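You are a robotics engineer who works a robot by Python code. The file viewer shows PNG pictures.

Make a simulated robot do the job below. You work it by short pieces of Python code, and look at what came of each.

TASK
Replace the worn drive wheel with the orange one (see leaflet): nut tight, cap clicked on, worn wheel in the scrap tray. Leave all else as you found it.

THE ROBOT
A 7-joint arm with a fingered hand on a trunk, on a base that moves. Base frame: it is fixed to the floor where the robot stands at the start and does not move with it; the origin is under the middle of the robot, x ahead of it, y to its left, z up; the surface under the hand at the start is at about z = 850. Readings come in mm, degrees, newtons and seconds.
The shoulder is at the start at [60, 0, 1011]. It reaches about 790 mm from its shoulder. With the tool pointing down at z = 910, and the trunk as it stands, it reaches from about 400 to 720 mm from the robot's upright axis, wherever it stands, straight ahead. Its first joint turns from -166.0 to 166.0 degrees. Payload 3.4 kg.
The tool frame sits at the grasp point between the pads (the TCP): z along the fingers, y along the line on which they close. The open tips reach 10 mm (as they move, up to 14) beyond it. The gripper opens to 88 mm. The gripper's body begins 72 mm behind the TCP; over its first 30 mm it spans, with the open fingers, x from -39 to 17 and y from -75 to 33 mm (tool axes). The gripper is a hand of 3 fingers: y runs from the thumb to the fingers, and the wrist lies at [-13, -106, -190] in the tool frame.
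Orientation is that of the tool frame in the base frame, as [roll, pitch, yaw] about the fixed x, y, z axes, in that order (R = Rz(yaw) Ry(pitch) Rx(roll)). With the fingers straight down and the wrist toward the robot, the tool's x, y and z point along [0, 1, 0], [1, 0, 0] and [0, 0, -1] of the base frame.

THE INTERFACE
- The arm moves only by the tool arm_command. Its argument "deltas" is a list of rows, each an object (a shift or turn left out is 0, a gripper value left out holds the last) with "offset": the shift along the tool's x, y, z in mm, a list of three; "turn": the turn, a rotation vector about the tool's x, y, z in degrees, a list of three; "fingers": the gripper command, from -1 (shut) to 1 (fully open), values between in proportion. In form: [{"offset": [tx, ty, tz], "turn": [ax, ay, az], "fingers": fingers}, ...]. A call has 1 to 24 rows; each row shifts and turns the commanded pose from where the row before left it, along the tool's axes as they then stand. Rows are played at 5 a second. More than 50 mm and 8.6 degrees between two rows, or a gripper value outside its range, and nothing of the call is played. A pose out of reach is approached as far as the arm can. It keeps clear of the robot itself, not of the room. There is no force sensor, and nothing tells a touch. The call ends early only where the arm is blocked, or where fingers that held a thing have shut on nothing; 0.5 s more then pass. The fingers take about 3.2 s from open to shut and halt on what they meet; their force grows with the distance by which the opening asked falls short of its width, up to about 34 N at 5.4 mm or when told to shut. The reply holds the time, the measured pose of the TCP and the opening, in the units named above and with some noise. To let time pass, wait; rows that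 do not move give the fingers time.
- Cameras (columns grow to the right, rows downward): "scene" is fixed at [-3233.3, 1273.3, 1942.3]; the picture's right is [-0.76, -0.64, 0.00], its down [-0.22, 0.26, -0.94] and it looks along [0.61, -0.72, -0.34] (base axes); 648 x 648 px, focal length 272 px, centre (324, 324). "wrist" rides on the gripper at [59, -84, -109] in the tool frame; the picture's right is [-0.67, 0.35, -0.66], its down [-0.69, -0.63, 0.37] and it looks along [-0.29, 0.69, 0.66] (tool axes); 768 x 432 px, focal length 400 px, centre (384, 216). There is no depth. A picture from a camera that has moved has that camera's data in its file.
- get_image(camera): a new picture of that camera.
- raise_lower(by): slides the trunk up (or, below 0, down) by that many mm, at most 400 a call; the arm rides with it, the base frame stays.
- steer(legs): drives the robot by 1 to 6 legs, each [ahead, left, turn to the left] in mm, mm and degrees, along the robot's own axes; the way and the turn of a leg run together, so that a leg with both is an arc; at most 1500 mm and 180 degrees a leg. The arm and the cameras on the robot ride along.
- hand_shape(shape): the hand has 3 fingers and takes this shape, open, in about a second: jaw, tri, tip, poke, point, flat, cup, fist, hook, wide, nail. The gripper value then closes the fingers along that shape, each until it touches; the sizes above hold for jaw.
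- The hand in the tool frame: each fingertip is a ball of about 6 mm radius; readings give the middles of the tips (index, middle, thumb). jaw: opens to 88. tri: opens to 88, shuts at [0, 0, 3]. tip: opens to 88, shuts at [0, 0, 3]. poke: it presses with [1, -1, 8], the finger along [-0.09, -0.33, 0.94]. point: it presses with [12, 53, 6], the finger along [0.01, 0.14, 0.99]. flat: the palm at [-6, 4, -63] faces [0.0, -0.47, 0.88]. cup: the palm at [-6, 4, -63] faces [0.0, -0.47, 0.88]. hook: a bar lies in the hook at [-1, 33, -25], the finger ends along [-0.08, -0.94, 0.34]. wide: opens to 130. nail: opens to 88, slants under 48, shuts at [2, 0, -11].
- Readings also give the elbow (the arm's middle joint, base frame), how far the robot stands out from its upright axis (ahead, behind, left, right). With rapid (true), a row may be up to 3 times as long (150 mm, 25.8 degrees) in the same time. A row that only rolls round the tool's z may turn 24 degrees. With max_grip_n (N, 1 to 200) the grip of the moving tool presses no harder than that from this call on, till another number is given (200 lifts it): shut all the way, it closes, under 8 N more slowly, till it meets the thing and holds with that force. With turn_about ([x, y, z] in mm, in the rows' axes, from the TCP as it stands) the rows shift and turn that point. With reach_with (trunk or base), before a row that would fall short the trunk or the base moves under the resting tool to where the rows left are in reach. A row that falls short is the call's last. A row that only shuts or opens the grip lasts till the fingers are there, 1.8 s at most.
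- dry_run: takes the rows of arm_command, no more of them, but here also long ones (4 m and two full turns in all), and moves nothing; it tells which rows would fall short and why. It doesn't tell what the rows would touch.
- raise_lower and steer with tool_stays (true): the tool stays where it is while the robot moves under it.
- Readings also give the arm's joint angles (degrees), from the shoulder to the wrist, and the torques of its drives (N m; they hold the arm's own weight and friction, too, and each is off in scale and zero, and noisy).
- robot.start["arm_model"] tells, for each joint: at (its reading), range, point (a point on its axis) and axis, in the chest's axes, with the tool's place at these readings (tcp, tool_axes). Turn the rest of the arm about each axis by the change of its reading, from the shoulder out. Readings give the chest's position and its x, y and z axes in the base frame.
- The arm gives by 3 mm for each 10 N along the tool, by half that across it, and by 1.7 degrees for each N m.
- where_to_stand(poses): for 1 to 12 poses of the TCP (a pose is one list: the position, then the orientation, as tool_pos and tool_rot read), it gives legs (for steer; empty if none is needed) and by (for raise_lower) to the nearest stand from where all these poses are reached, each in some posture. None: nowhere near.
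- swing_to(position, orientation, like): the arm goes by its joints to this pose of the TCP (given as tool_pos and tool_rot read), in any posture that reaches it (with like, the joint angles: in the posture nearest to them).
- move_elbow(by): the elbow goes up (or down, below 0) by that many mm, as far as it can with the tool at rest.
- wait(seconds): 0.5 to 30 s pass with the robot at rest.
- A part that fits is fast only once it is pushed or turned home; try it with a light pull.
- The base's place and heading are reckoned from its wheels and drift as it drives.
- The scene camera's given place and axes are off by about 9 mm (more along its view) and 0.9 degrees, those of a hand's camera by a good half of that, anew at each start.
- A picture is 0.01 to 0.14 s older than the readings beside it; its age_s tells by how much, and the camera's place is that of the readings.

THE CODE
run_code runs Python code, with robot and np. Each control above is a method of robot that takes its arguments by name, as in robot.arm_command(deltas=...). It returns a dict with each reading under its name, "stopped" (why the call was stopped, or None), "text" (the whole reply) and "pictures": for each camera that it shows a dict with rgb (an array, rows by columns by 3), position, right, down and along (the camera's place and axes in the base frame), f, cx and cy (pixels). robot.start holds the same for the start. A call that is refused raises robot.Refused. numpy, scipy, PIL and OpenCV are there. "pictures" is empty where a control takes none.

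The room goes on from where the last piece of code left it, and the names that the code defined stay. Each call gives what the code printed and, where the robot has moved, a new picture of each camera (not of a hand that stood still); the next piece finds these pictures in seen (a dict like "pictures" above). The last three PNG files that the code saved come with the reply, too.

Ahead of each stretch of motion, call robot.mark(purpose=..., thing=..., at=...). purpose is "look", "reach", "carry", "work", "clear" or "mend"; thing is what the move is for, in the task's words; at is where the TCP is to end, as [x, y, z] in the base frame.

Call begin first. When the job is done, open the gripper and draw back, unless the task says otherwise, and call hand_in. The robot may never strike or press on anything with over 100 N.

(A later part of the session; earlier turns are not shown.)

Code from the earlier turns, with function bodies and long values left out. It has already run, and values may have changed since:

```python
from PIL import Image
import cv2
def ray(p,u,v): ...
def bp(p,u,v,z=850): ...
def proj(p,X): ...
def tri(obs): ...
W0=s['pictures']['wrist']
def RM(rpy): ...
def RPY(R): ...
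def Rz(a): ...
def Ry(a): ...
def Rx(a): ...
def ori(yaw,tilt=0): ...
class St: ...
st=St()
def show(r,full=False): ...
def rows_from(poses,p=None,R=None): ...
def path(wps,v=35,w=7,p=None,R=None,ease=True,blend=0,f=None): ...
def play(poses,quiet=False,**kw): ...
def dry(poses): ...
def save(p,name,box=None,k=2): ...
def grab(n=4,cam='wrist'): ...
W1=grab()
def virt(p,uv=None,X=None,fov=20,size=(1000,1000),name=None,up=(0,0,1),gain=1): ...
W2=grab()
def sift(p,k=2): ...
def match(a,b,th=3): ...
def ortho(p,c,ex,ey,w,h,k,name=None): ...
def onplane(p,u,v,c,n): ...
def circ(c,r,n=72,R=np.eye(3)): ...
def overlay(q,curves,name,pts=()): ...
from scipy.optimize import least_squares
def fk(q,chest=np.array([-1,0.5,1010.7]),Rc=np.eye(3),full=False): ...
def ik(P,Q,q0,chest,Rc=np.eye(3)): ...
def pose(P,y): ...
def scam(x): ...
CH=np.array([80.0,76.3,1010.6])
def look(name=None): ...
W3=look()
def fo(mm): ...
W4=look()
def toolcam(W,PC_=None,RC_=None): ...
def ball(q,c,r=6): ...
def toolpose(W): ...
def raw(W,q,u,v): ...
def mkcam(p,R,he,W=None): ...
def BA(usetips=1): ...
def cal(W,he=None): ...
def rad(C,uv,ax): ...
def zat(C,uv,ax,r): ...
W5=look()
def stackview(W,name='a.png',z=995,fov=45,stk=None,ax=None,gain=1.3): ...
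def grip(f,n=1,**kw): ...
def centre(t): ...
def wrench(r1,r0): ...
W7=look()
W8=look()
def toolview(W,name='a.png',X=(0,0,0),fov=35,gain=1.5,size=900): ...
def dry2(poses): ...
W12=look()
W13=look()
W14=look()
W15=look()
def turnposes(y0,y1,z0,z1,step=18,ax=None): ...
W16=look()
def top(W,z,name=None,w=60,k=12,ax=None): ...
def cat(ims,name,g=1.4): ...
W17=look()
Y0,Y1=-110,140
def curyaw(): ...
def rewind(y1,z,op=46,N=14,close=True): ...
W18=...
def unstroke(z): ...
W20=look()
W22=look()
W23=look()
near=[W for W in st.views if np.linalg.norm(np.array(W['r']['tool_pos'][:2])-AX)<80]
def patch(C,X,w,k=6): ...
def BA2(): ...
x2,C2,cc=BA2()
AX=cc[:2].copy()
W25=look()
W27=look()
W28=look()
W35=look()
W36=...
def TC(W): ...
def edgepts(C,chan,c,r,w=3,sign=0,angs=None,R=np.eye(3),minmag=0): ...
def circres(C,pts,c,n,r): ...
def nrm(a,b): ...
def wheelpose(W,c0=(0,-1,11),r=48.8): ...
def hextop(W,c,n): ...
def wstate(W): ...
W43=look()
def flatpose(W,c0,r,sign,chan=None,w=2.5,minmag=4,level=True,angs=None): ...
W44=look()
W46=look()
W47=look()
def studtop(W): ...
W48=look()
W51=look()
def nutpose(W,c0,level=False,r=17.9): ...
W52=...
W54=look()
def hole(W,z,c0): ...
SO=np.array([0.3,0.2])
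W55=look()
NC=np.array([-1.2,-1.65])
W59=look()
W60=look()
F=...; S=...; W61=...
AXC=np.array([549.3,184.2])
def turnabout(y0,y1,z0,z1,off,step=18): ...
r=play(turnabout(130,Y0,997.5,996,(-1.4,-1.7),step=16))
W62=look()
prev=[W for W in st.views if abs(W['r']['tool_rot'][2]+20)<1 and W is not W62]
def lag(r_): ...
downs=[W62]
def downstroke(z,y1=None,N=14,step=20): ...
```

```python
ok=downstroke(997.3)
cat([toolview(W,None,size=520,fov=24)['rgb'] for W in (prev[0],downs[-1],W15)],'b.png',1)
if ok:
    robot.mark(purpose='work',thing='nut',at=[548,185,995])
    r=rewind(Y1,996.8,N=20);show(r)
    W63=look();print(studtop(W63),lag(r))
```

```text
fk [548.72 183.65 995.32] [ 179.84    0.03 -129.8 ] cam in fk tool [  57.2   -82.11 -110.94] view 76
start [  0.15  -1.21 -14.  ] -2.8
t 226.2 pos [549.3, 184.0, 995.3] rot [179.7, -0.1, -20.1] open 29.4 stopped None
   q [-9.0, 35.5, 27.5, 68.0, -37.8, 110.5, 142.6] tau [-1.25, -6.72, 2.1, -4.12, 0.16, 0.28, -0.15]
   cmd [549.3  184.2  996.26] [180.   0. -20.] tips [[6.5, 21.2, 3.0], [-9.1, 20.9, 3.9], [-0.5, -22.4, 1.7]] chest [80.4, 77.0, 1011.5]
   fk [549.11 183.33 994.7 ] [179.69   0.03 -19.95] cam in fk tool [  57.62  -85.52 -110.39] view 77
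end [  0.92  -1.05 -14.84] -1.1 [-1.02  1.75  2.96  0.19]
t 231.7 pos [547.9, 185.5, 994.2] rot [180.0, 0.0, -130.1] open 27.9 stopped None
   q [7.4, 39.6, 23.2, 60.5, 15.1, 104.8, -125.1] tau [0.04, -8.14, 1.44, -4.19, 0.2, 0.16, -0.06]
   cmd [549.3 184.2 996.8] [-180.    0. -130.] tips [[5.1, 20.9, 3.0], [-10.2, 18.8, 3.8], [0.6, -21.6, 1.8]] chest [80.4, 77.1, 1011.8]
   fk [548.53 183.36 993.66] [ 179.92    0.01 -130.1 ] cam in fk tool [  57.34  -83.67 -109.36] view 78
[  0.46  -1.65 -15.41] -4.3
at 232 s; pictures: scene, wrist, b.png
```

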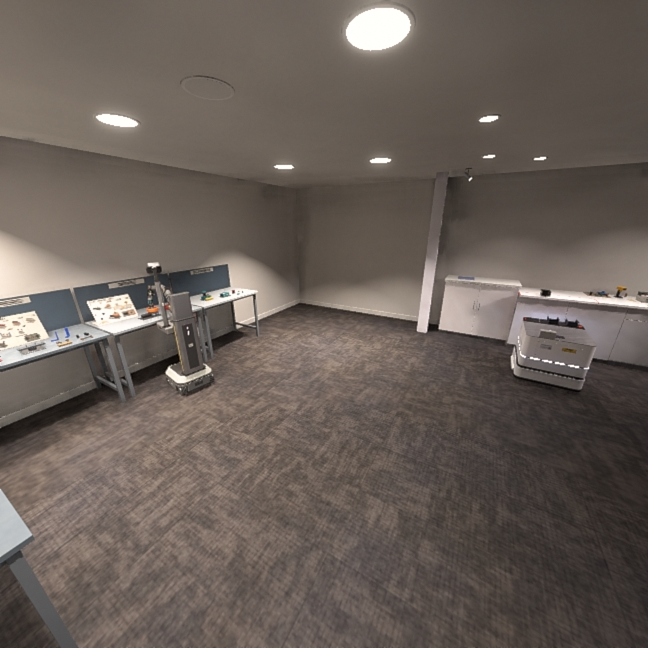

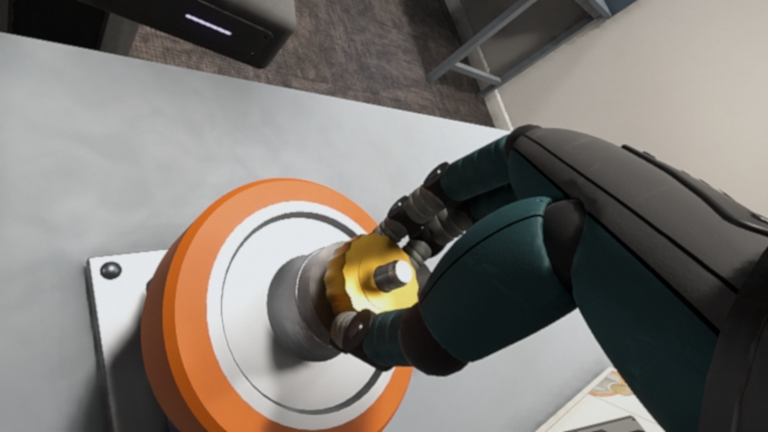

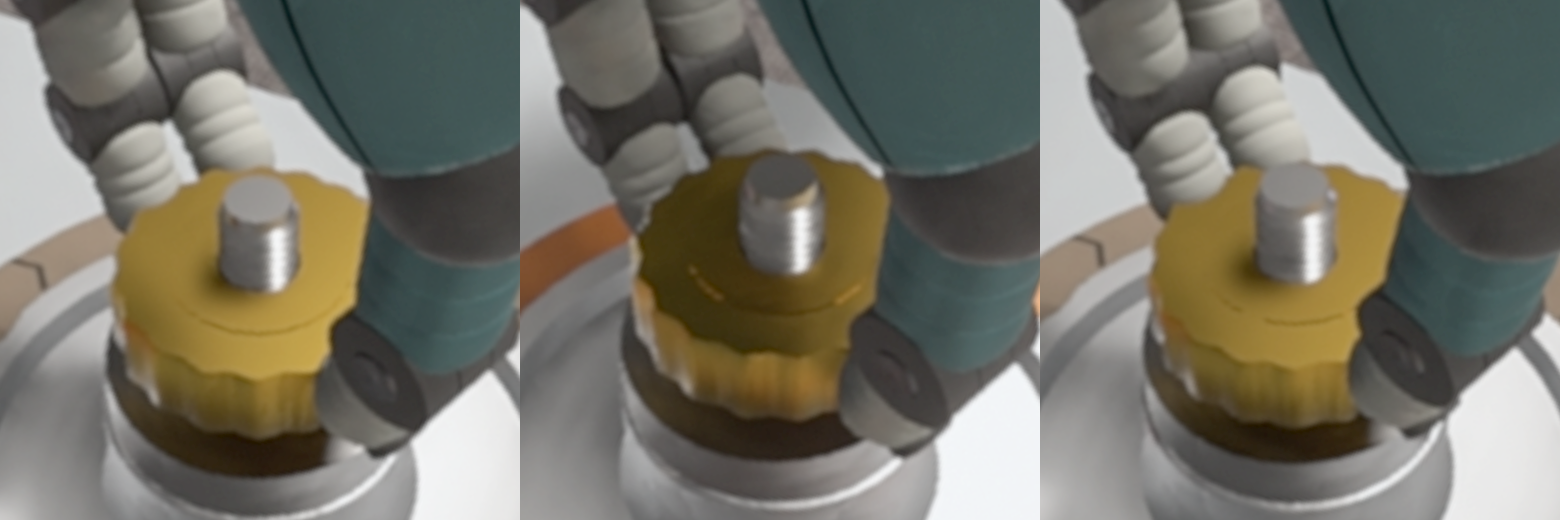

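```python
free=[W['r'] for W in(W0,W1,W2,W3,W4,W5,W7,W8,W12,W13,W14,W20,W22,W23,W25,W27,W28,W35,W36,W43,W44,W46,W47,W48,W51,W52,W54,W55)]
def gfeat(q):
    P,Q,pts,axs=fk(q,CH,full=True);z=np.array([0,0,1.]);F=np.zeros((7,5))
    for i in range(7):
        if i<=2: F[i,0]=axs[i]@np.cross(axs[2],z)
        if i<=4: F[i,1]=axs[i]@np.cross((pts[5]-pts[3])/312,z) if i<=3 else 0
        F[i,2:]=[axs[i]@np.cross(Q[:,j],z) for j in range(3)]
    return F
GF=np.array([gfeat(r_['joint angles']) for r_ in free]);GT=np.array([r_['joint torques'] for r_ in free]);sg=np.array([.35,.35,.35,.35,.07,.07,.04])
og=least_squares(lambda x:np.r_[((GF@x[:5]*(1+x[5:12])+x[12:]-GT)/sg).ravel(),x[5:12]/.08],np.zeros(19),loss='soft_l1');print(og.x,(GF@og.x[:5]*(1+og.x[5:12])+og.x[12:]-GT).std(0))
def force(r_):
    q=r_['joint angles'];dt=np.array(r_['joint torques'])-(gfeat(q)@og.x[:5]*(1+og.x[5:12])+og.x[12:])
    P,Q,pts,axs=fk(q,CH,full=True);J=np.c_[np.cross(axs,(P+3*Q[:,2]-pts)/1000),axs[:,2]]
    return np.linalg.lstsq(J/sg[:,None],dt/sg,rcond=None)[0]
for W in [W16,W17,W18,W61]+downs+[W63]: print(force(W['r']))
OFF=(0.3,-0.8)
r=play(turnabout(Y1,-20,996.8,996.0,OFF,step=16));print(force(r),lag(r))
W64=look();print(studtop(W64))
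cat([toolview(W,None,size=520,fov=24)['rgb'] for W in (W63,W64,W15)],'b.png',1)
```

```text
[ 8.73  5.91  0.02  0.42  0.18 -0.   -0.27  0.33 -0.04  0.06 -0.13 -0.   -0.28 -0.14 -0.13  0.84 -0.   -0.03 -0.03] [0.24 0.37 0.25 0.29 0.05 0.06 0.04]
[ 8.42  2.31  4.79 -0.2 ]
[-2.49 -2.3   0.83 -0.02]
[ 1.55 -0.96  3.38 -0.01]
[ 0.52 -0.7  -4.62  0.08]
[-0.4  -0.16 -3.82 -0.11]
[ 0.09 -1.51 -0.93 -0.02]
[-0.52 -1.51 -1.4  -0.09]
[-1.4   0.31  1.52 -0.06]
[-1.43  1.22 -1.22  0.08]
[ 0.4  -0.58 -0.12  0.05]
t 234.7 pos [548.1, 185.6, 993.4] rot [179.5, 0.2, 70.3] open 27.2 stopped None
   q [10.2, -0.8, 33.5, 113.6, -35.8, 43.9, 64.0] tau [0.66, -3.19, -1.22, -4.69, -0.57, 0.23, -0.03]
   cmd [549.95 183.64 996.  ] [180.   0.  70.] tips [[5.1, 20.9, 3.0], [-10.2, 18.8, 3.8], [0.6, -21.6, 1.8]] chest [80.0, 77.5, 1011.8]
[ 0.58 -2.54 -0.9  -0.06] -4.3
   fk [549.01 183.39 992.61] [179.77   0.01  70.55] cam in fk tool [  60.49  -85.   -111.34] view 79
[  1.08  -0.15 -15.85]
at 235 s; pictures: scene, wrist, b.png
```

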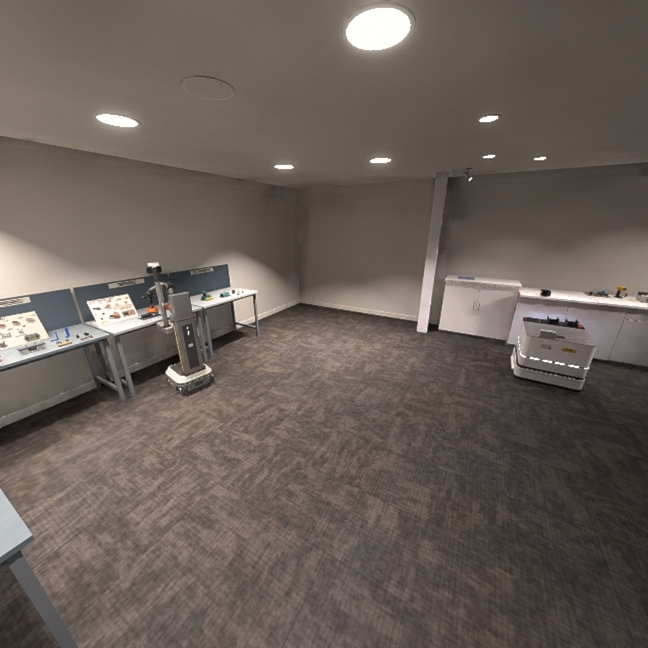

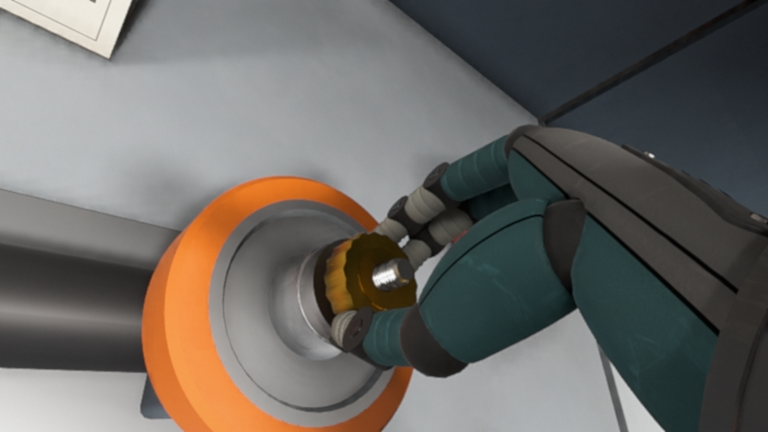

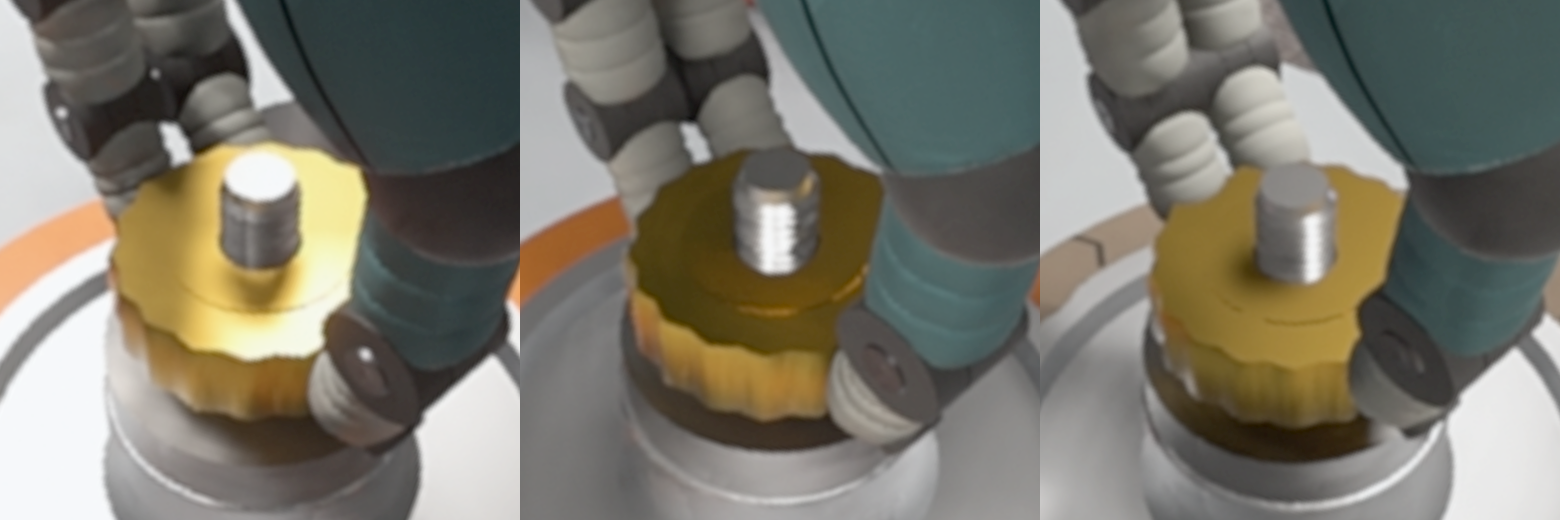

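```python
seq=[W64]
for y in(-50,-72,-92):
    r=play(turnabout(curyaw(),y,st.p[2],st.p[2]-.1,OFF,step=8));F=force(r);print(F,lag(r))
    W=look();seq.append(W);print(studtop(W))
    if F[3]<-0.22 or lag(r)>4 or r['stopped']: break
cat([toolview(W,None,size=400,fov=24)['rgb'] for W in seq],'b.png',1)
```

```text
t 236.2 pos [549.8, 184.7, 993.3] rot [179.6, -0.2, 40.5] open 27.1 stopped None
   q [3.1, 10.5, 34.9, 102.5, -46.3, 69.2, 97.9] tau [0.4, -4.44, -1.08, -4.27, -0.7, 0.55, 0.08]
   cmd [549.58 183.39 995.9 ] [180.   0.  40.] tips [[5.8, 19.6, 2.6], [-10.2, 18.8, 3.8], [-2.0, -22.8, 2.4]] chest [80.2, 77.6, 1011.8]
[ 0.32 -2.87 -0.71 -0.16] -0.3
   fk [549.7  182.61 992.39] [179.92  -0.12  40.55] cam in fk tool [  60.97  -86.84 -110.3 ] view 80
[  0.73  -1.25 -16.33]
t 237.7 pos [549.9, 184.4, 993.5] rot [179.7, 0.0, 18.7] open 26.6 stopped None
   q [-3.1, 20.1, 32.3, 91.0, -46.2, 86.5, 115.3] tau [0.07, -5.11, -0.03, -3.79, -0.11, 0.69, 0.23]
   cmd [549.26 183.35 995.8 ] [180.   0.  18.] tips [[4.7, 19.2, 2.5], [-7.3, 19.7, 1.8], [-4.2, -23.2, 1.9]] chest [80.4, 77.4, 1011.8]
[-1.37 -1.36 -1.72 -0.39] 3.9
   fk [550.17 182.72 992.52] [179.84   0.03  18.7 ] cam in fk tool [  59.04  -85.03 -109.85] view 81
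[ -0.09  -1.59 -16.39]
at 238 s; pictures: scene, wrist, b.png
```

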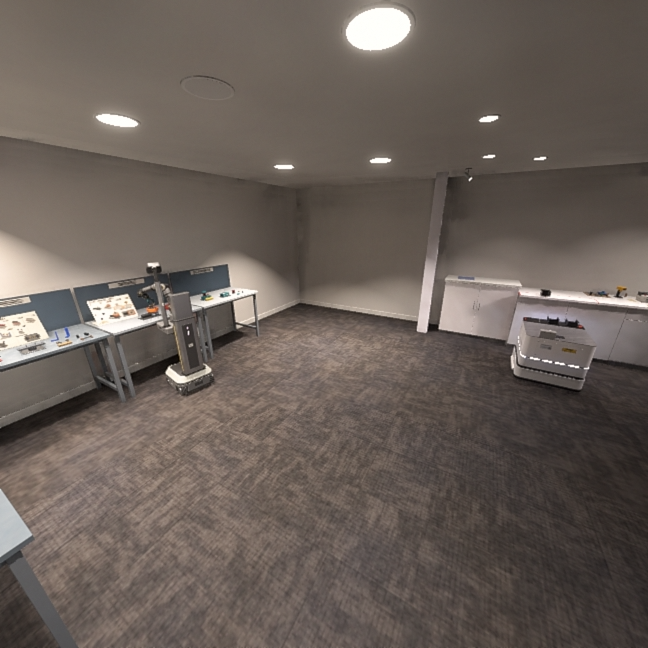

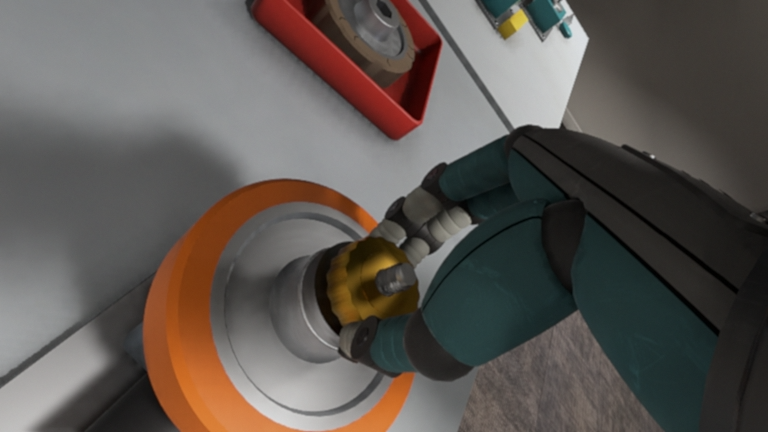

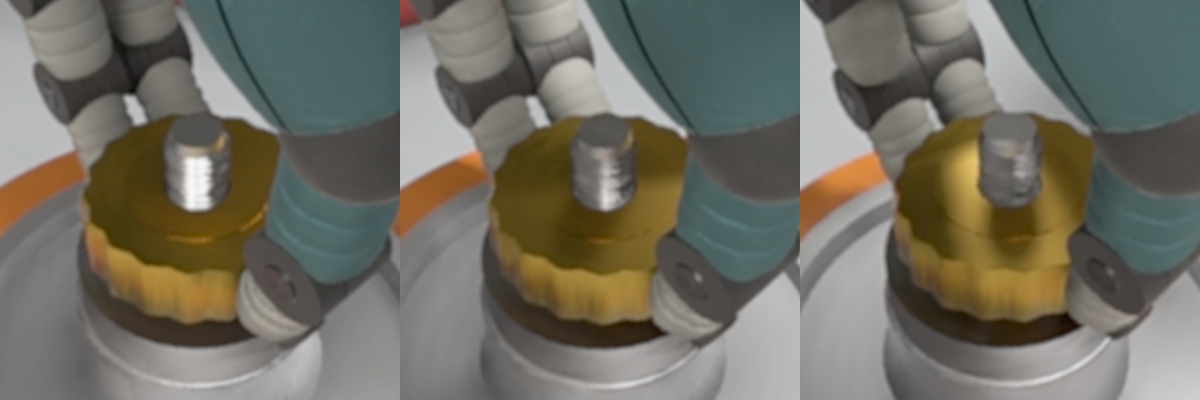

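```python
r=play(turnabout(curyaw(),-88,st.p[2],st.p[2],OFF,step=5),max_grip_n=30);F=force(r);print(F,lag(r))
W=look();seq.append(W);print(studtop(W))
def unwrap(W,a0=20,a1=150):
    S=studtop(W);R=toolpose(W)[1];C=TC(W)
    A,Z=np.meshgrid(np.radians(np.arange(a0,a1,.1)),np.arange(8,30,.125))
    X=S+np.stack([17.9*np.cos(A),17.9*np.sin(A),-Z],-1)@R
    m=proj(C,X).astype(np.float32)-.5;im=cv2.remap(W['rgb'],m[...,0],m[...,1],cv2.INTER_CUBIC);im[:6,::100]=255;return im
Image.fromarray((255*(np.concatenate([unwrap(W) for W in seq],0)/255.)**(1/1.5)).astype(np.uint8)).save('a.png')
cat([toolview(W,None,size=400,fov=24)['rgb'] for W in seq],'b.png',1)
```

```text
t 239.3 pos [544.0, 182.9, 992.9] rot [179.9, 0.2, 2.8] open 23.8 stopped None
   q [-6.6, 26.1, 29.6, 82.6, -43.0, 96.8, 126.4] tau [0.92, -6.18, -0.22, -6.0, -1.15, -0.47, 0.69]
   cmd [549.03 183.39 995.8 ] [180.   0.   2.] tips [[-0.9, 19.3, 2.6], [-10.0, 16.5, 3.1], [-2.3, -22.0, 2.6]] chest [79.7, 76.9, 1012.0]
[ 6.2  -0.75 -0.51 -0.63] -4.5
   fk [547.24 182.98 991.85] [-179.96    0.29    2.94] cam in fk tool [  56.58  -84.08 -110.38] view 82
[  4.22  -1.82 -16.51]
at 239 s; pictures: scene, wrist, a.png, b.png
```

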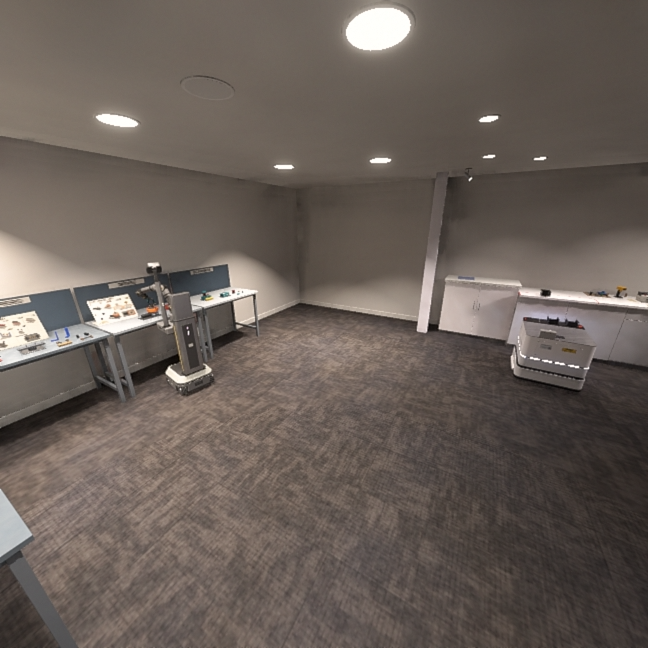

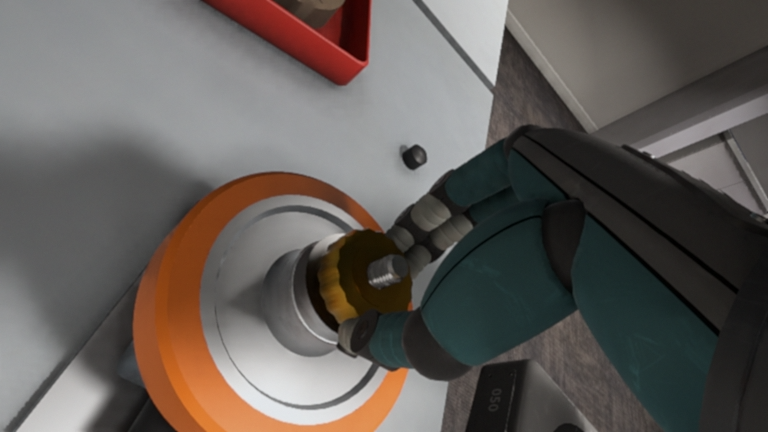

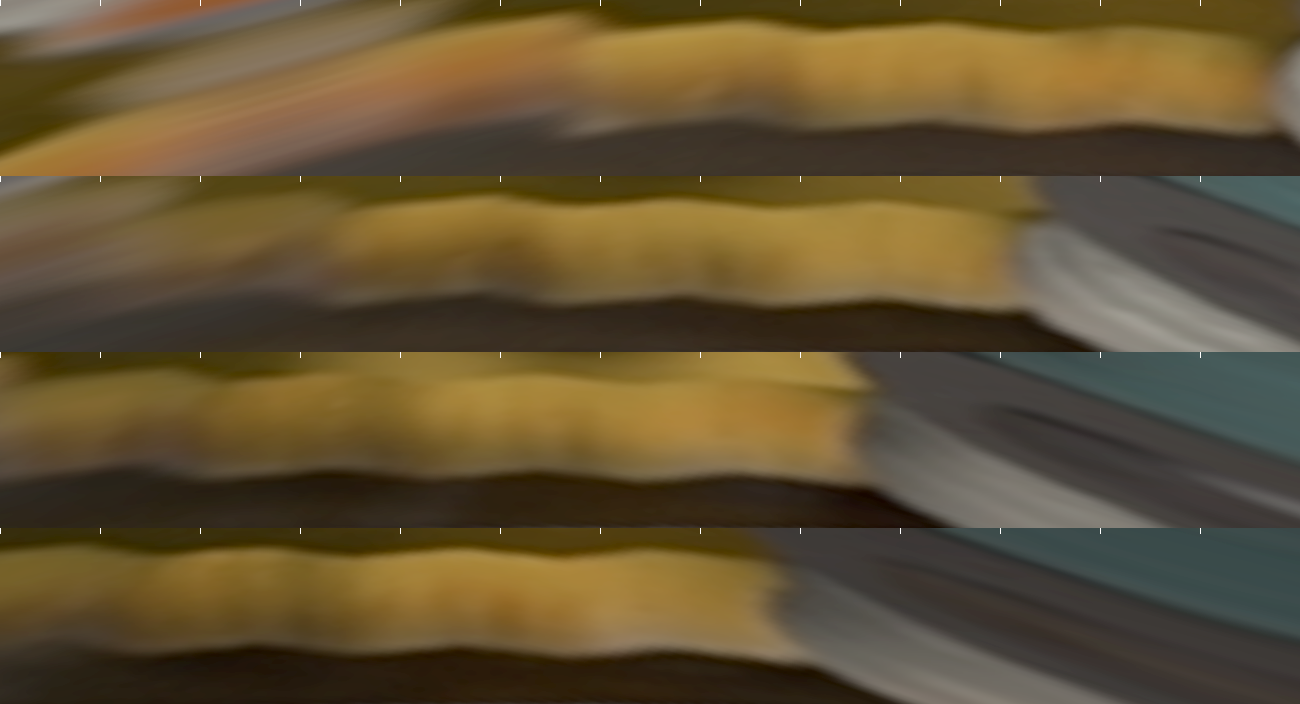

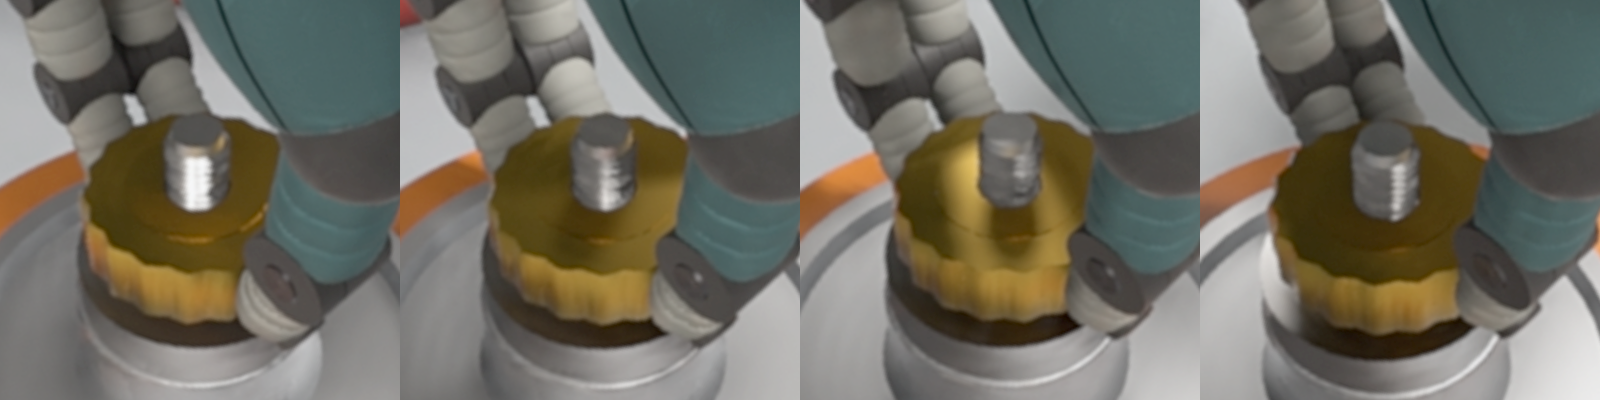

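```python
r=play(turnabout(curyaw(),-103,st.p[2],st.p[2],OFF,step=5),max_grip_n=34);F=force(r);print(F,lag(r))
W=look();seq.append(W);print(studtop(W))
Image.fromarray((255*(np.concatenate([unwrap(W,0,130) for W in seq[2:]],0)/255.)**(1/1.5)).astype(np.uint8)).save('a.png')
cat([toolview(W,None,size=520,fov=28)['rgb'] for W in seq[2:]],'b.png',1)
```

```text
t 241.0 pos [543.5, 184.0, 992.5] rot [179.6, 0.2, -12.8] open 20.9 stopped None
   q [-9.4, 32.0, 26.6, 73.7, -38.8, 105.8, 137.4] tau [0.63, -7.17, -0.13, -6.72, -1.87, -1.48, 0.34]
   cmd [548.83 183.49 995.8 ] [180.   0. -13.] tips [[8.5, 18.8, 3.6], [-10.0, 14.7, 1.9], [-9.1, -18.4, 0.9]] chest [79.5, 77.0, 1012.0]
[10.59 -0.85  0.12 -0.04] 13.4
   fk [545.75 183.35 991.29] [179.62   0.29 -12.71] cam in fk tool [  56.86  -84.95 -109.96] view 83
[  6.04  -2.24 -17.06]
at 241 s; pictures: scene, wrist, a.png, b.png
```

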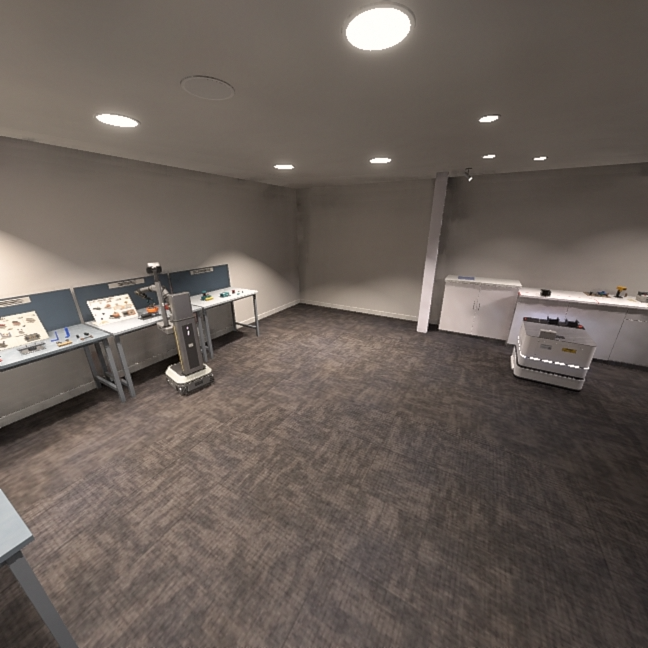

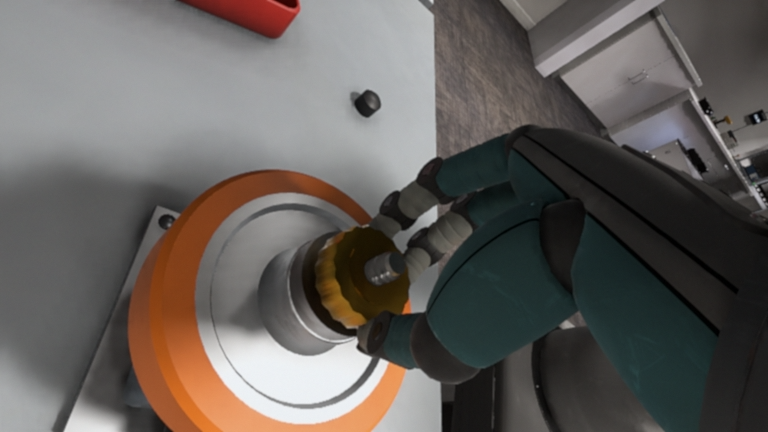

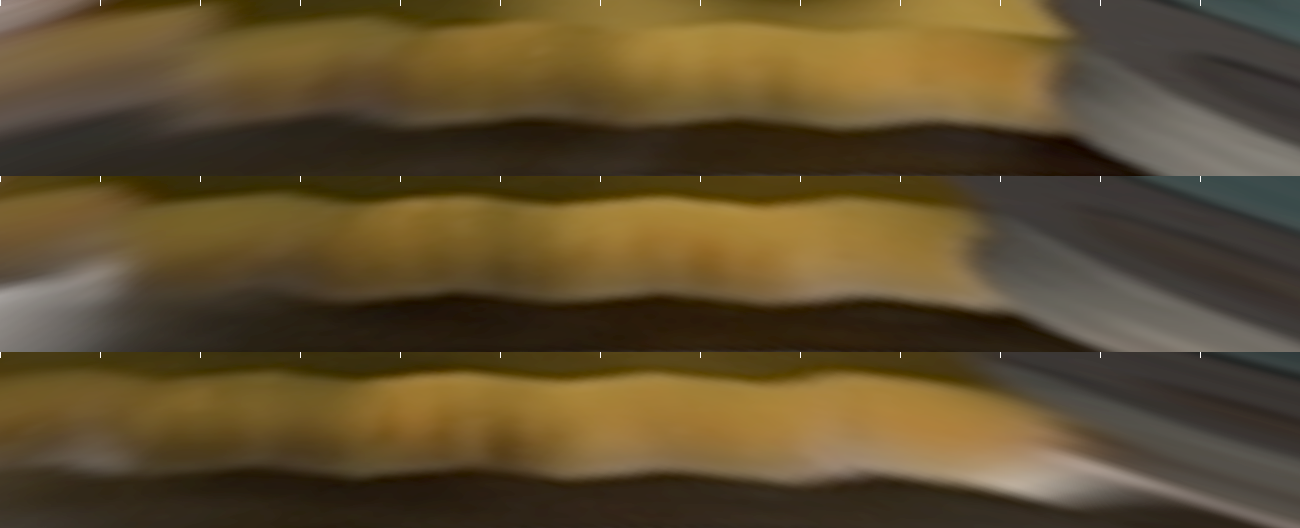

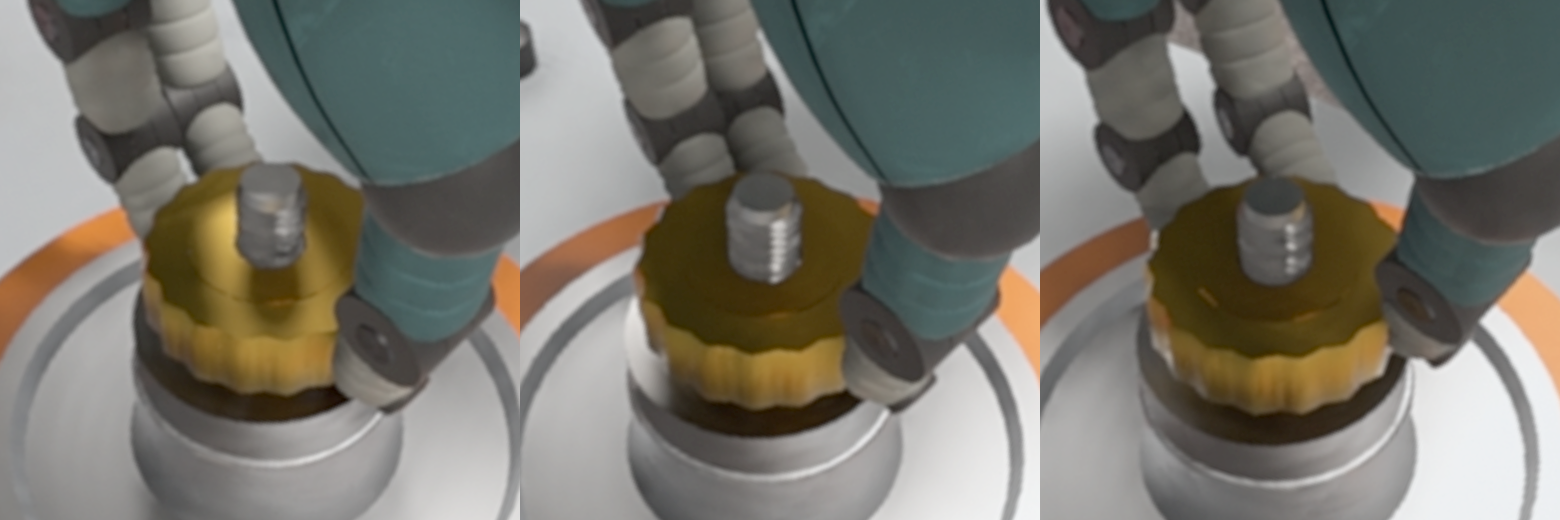

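```python
robot.mark(purpose='clear',thing='nut',at=[548.8,183.5,1040])
r=grip(fo(50),max_grip_n=14)
W65=look();print(studtop(W65))
def unwrapC(C,rgb,top,a0=0,a1=130):
    A,Z=np.meshgrid(np.radians(np.arange(a0,a1,.1)),np.arange(8,30,.125))
    m=proj(C,np.asarray(top)+np.stack([17.9*np.cos(A),17.9*np.sin(A),-Z],-1)).astype(np.float32)-.5;im=cv2.remap(rgb,m[...,0],m[...,1],cv2.INTER_CUBIC);im[:6,::100]=255;return im
idx=lambda W:[i for i,w in enumerate(near) if w is W][0]
Image.fromarray((255*(np.concatenate([unwrapC(C2[idx(W)],W['rgb'],(*AX,1009.3)) for W in(W13,W14,W15,W16)]+[unwrap(W65,0,130)],0)/255.)**(1/1.5)).astype(np.uint8)).save('a.png')
S=studtop(W65)
cat([virt(C2[idx(W14)],X=(*AX,995),fov=22,size=(750,750),gain=1.5)['rgb'],toolview(W65,None,size=750,fov=22,X=S+[0,0,14.3])['rgb']],'b.png',1)
```

```text
t 243.1 pos [547.3, 183.2, 991.6] rot [179.9, -0.1, -12.7] open 50.4 stopped None
   q [-9.2, 32.1, 26.5, 73.4, -38.9, 105.4, 137.1] tau [-0.04, -7.44, 1.32, -4.03, -0.31, 0.14, -0.03]
   cmd [548.83 183.49 995.8 ] [180.   0. -13.] tips [[5.2, 31.5, 3.6], [-9.0, 31.1, 3.0], [0.0, -31.9, 3.7]] chest [79.8, 76.5, 1011.1]
   fk [548.6  182.18 991.35] [179.97   0.05 -12.64] cam in fk tool [  58.88  -86.15 -111.54] view 84
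[  1.48  -2.31 -17.68]
at 243 s; pictures: scene, wrist, a.png, b.png
```

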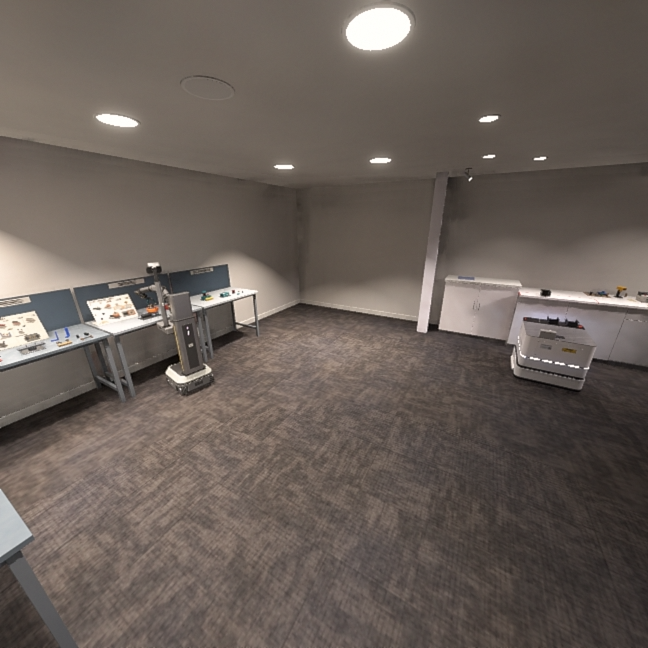

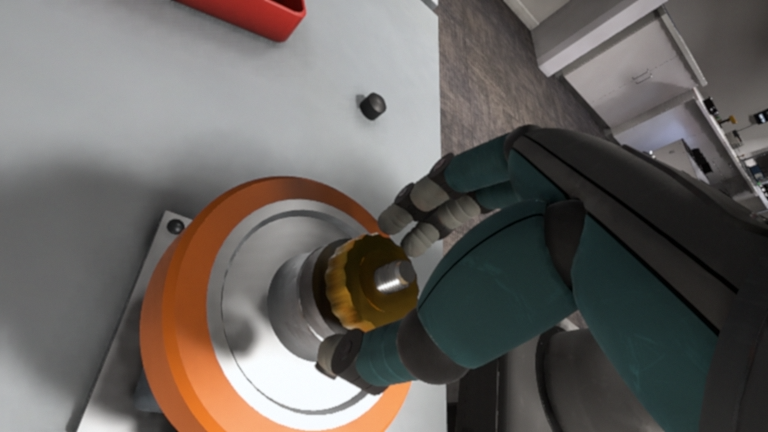

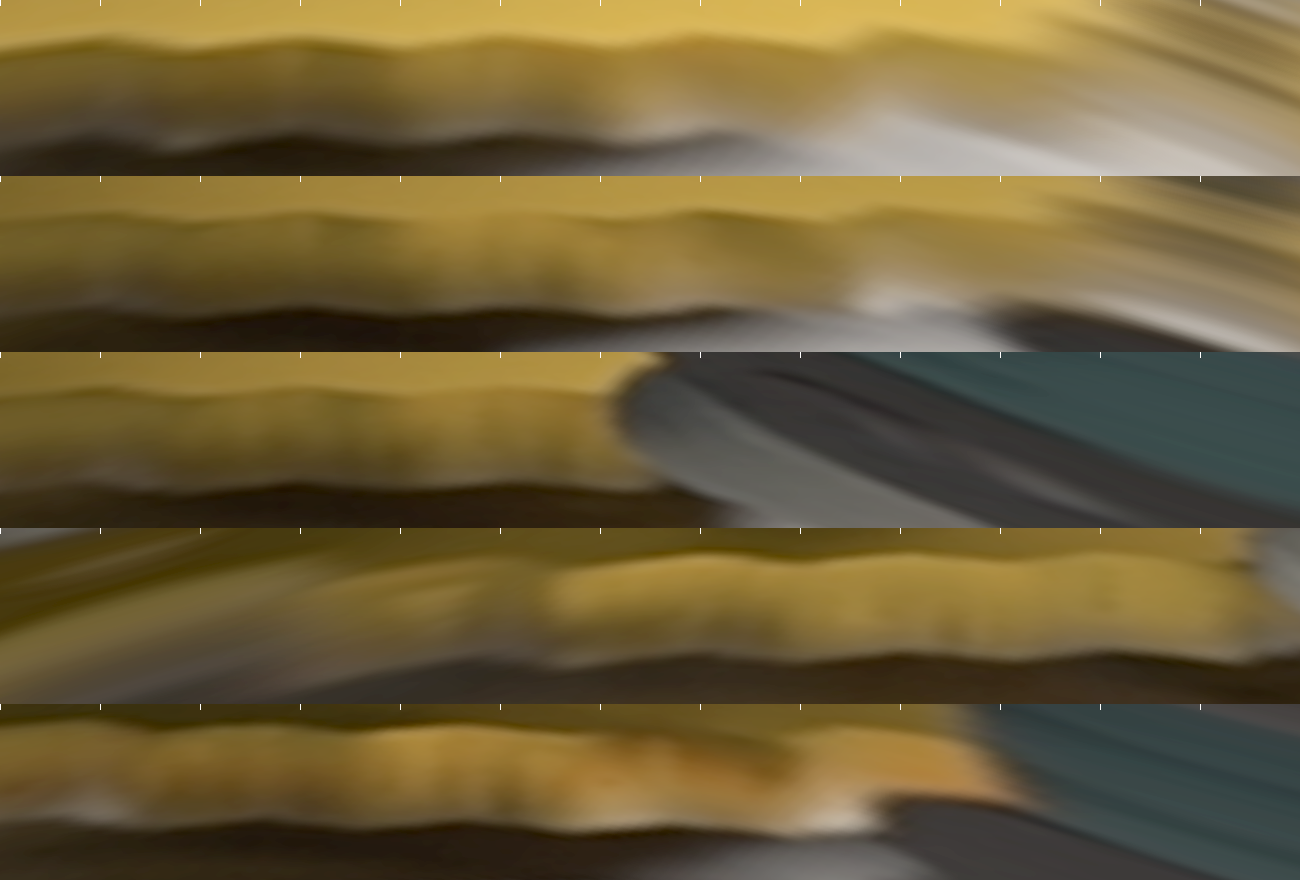

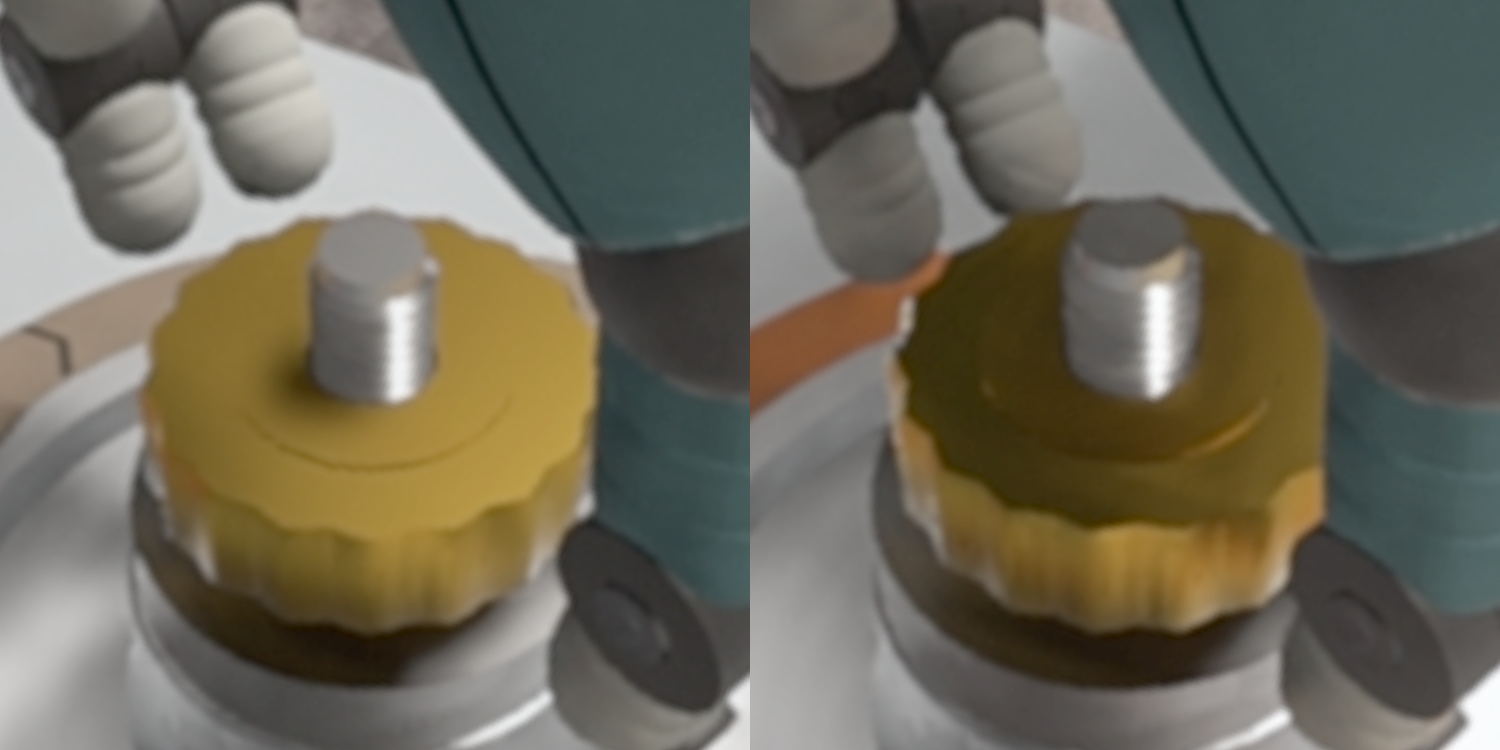

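```python
st.p=st.p+[-1.6,0.1,-3.8];AXC=np.array([548.5,184.9]);OFF=(-1.8,-0.8)
robot.mark(purpose='work',thing='nut',at=[549,186,994])
ps=turnabout(curyaw(),-5,st.p[2],994.5,OFF,step=20)
r=play(ps+[[ps[-1][0],ps[-1][1],-1]],max_grip_n=28);print(force(r),lag(r))
W66=look();print(studtop(W66));seq2=[W66]
for y in(-20,-30):
    r=play(turnabout(curyaw(),y,st.p[2],st.p[2],OFF,step=6));F=force(r);print(F,lag(r))
    W=look();seq2.append(W);print(studtop(W))
    if F[3]<-0.75: break
Image.fromarray((255*(np.concatenate([unwrap(W,60,190) for W in seq2],0)/255.)**(1/1.5)).astype(np.uint8)).save('a.png')
cat([toolview(W,None,size=520,fov=28)['rgb'] for W in seq2],'b.png',1)
```

```text
t 246.6 pos [549.5, 184.7, 995.1] rot [179.9, 0.1, 84.9] open 24.5 stopped None
   q [11.8, -3.4, 30.2, 115.4, -22.1, 35.0, 38.4] tau [-0.42, -3.41, 0.01, -5.87, -0.3, -0.55, 0.02]
   cmd [549.45 186.62 994.5 ] [180.   0.  85.] tips [[7.1, 18.7, 2.6], [-9.1, 18.8, 2.6], [-0.1, -23.3, 2.6]] chest [79.3, 76.2, 1010.9]
[1.46 0.09 0.24 0.  ] -1.2
   fk [550.97 184.49 995.73] [179.92  -0.04  84.98] cam in fk tool [  59.83  -85.39 -108.94] view 85
[  0.09  -1.48 -13.3 ]
t 248.2 pos [550.7, 186.3, 995.0] rot [179.7, 0.1, 70.6] open 22.4 stopped None
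   q [10.6, -0.3, 34.0, 112.6, -35.8, 44.4, 63.7] tau [0.72, -3.74, -1.69, -4.89, -0.32, -0.16, 0.2]
   cmd [549.87 186.32 994.5 ] [180.   0.  70.] tips [[8.1, 17.5, 3.1], [-9.1, 18.8, 2.6], [-4.9, -22.4, 2.1]] chest [79.2, 76.7, 1010.9]
[ 2.15 -0.98 -1.04 -0.28] 6.2
   fk [551.83 184.58 995.47] [179.75  -0.05  70.62] cam in fk tool [  60.03  -85.94 -109.65] view 86
[ -1.1   -1.61 -13.48]
STOPPED time: 250.3
tool_pos: [562.0, 186.1, 995.9]
tool_rot: [179.7, -0.1, 60.3]
opening: 10.3
shape: jaw
fingertips: [[3.8, 8.0, 1.9], [-9.0, 10.8, 2.5], [11.6, 8.6, -7.8]]
joint angles: [8.3, 4.5, 34.9, 107.9, -42.3, 53.1, 77.4]
joint torques: [-1.63, -4.81, 2.23, -2.7, 0.85, 1.38, -0.36]
elbow: [192.2, 85.1, 1270.1]
joints allow a turn about the tool's z of: [90.0, -30.0]
trunk travel left (down, up): [-485.0, 105.0]
robot x, y, heading: [78.6, 76.0, 0.3]
stands out: [518.0, 277.0, 280.0, 280.0]
chest position: [81.2, 76.6, 1010.3]
chest axes: [[1.0, -0.0006, -0.0021], [0.0006, 1.0, -0.0008], [0.0021, 0.0008, 1.0]]
stopped in row 4: the held thing left the tool; the commanded pose is now the measured one
t 250.3 pos [562.0, 186.1, 995.9] rot [179.7, -0.1, 60.3] open 10.3 stopped stopped in row 4: the held thing left the tool; the commanded pose is now the measured one
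   q [8.3, 4.5, 34.9, 107.9, -42.3, 53.1, 77.4] tau [-1.63, -4.81, 2.23, -2.7, 0.85, 1.38, -0.36]
   cmd [562.  186.1 995.9] [179.7  -0.1  60.3] tips [[3.8, 8.0, 1.9], [-9.0, 10.8, 2.5], [11.6, 8.6, -7.8]] chest [81.2, 76.6, 1010.3]
[-12.82   0.74   2.02   0.07] -86.8
   fk [559.59 184.05 996.62] [179.66  -0.27  60.3 ] cam in fk tool [  61.01  -82.71 -108.73] view 87
[-6.16 -5.92  1.33]
at 251 s; pictures: scene, wrist, a.png, b.png
```

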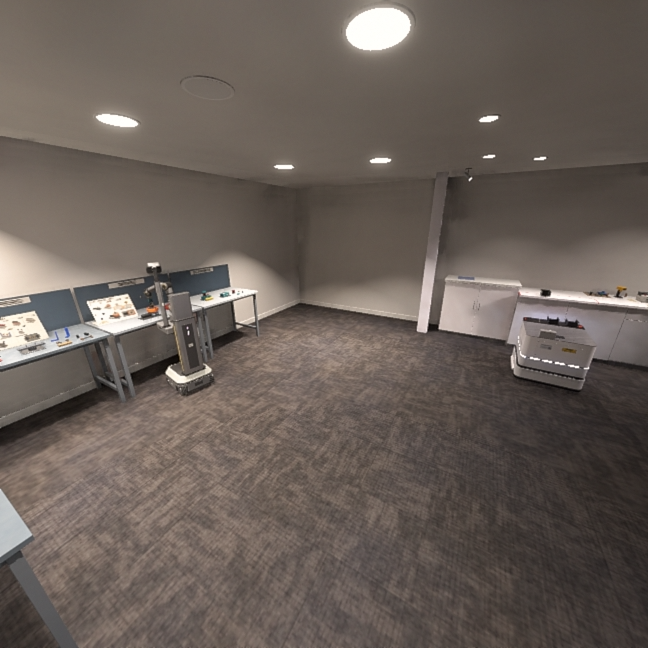

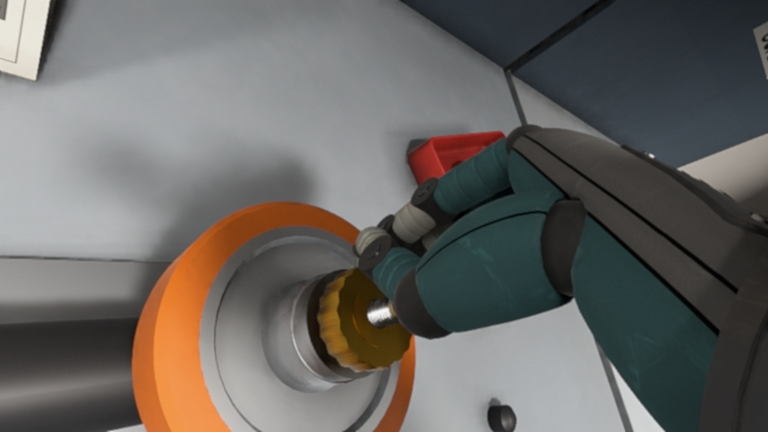

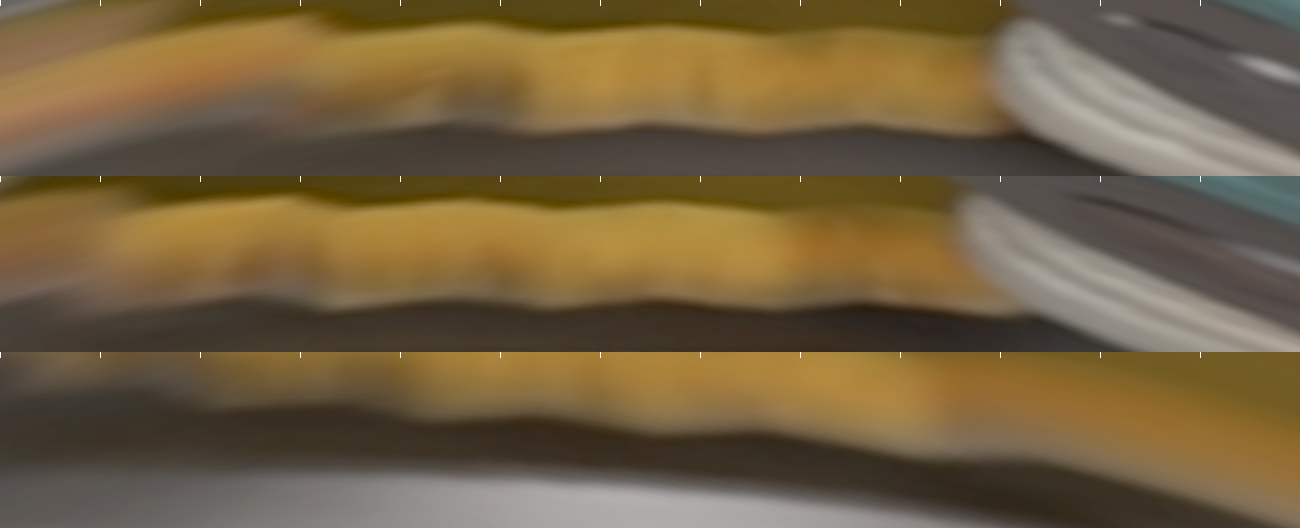

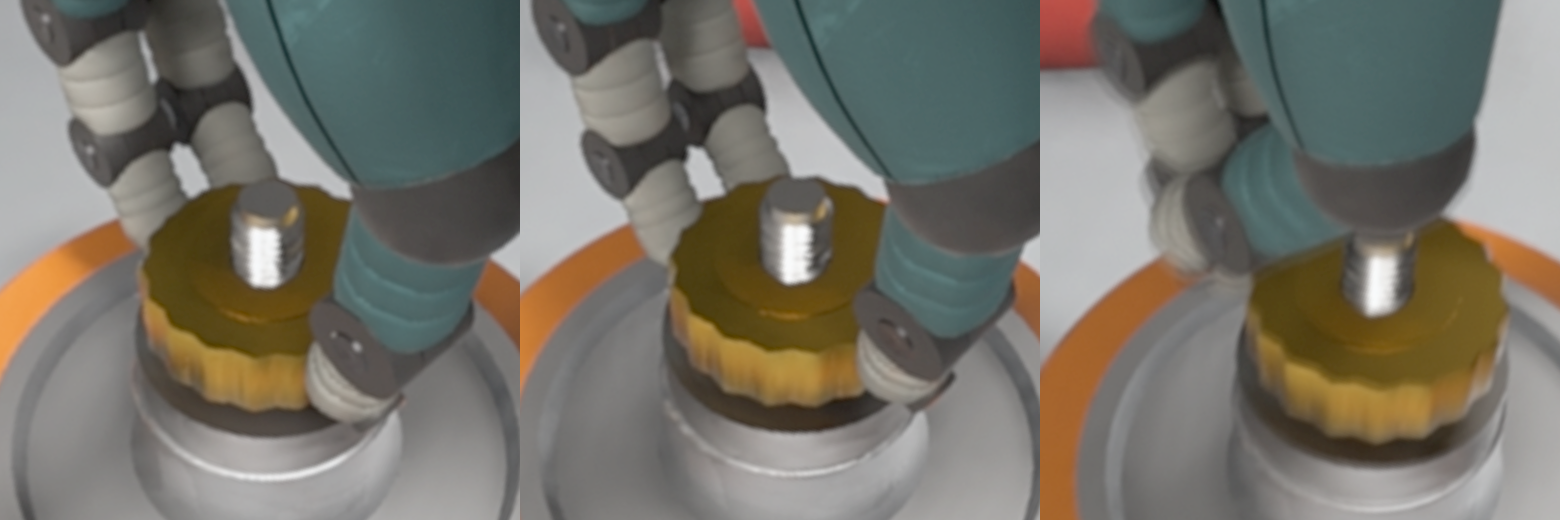

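```python
robot.mark(purpose='mend',thing='nut',at=[562,186,1036])
ps=path([((562,186,1036),ori(-30))],v=9)
ps[-3][2]=fo(40)
r=play(ps,max_grip_n=8);print(force(r))
W67=look()
def studtop(W):
    p,R=toolpose(W);xw=wheelpose(W,R.T@(np.array([548,185.2,957.2])-p))[0];v=R.T@[0,0,1.];n=-nrm(*xw[3:5])
    return xw[:3]+52.2*(v+n)/2+R.T@[0.2,0.15,0]
p,R=toolpose(W67);print(studtop(W67),p+R@studtop(W67))
Image.fromarray((255*(np.concatenate([unwrap(W,60,190) for W in seq2+[W67]],0)/255.)**(1/1.5)).astype(np.uint8)).save('a.png')
stackview(W67,'b.png',z=990);
```

```text
t 252.7 pos [556.5, 184.6, 1037.3] rot [179.7, 0.0, 60.3] open 39.4 stopped None
   q [8.6, 2.1, 34.7, 102.8, -37.4, 58.3, 70.9] tau [-0.46, -3.65, 0.2, -4.82, -0.4, -0.19, 0.02]
   cmd [ 562.  186. 1036.] [180.   0.  60.] tips [[4.7, 26.6, 3.3], [-9.1, 25.6, 3.4], [-0.1, -25.8, 2.0]] chest [80.6, 76.5, 1011.6]
[ 0.69 -0.04 -0.79 -0.02]
   fk [ 557.23  183.69 1035.58] [179.89  -0.    60.25] cam in fk tool [  59.71  -84.98 -109.49] view 88
[-3.46 -7.43 26.69] [ 548.64  185.31 1010.02]
at 253 s; pictures: scene, wrist, a.png, b.png
```

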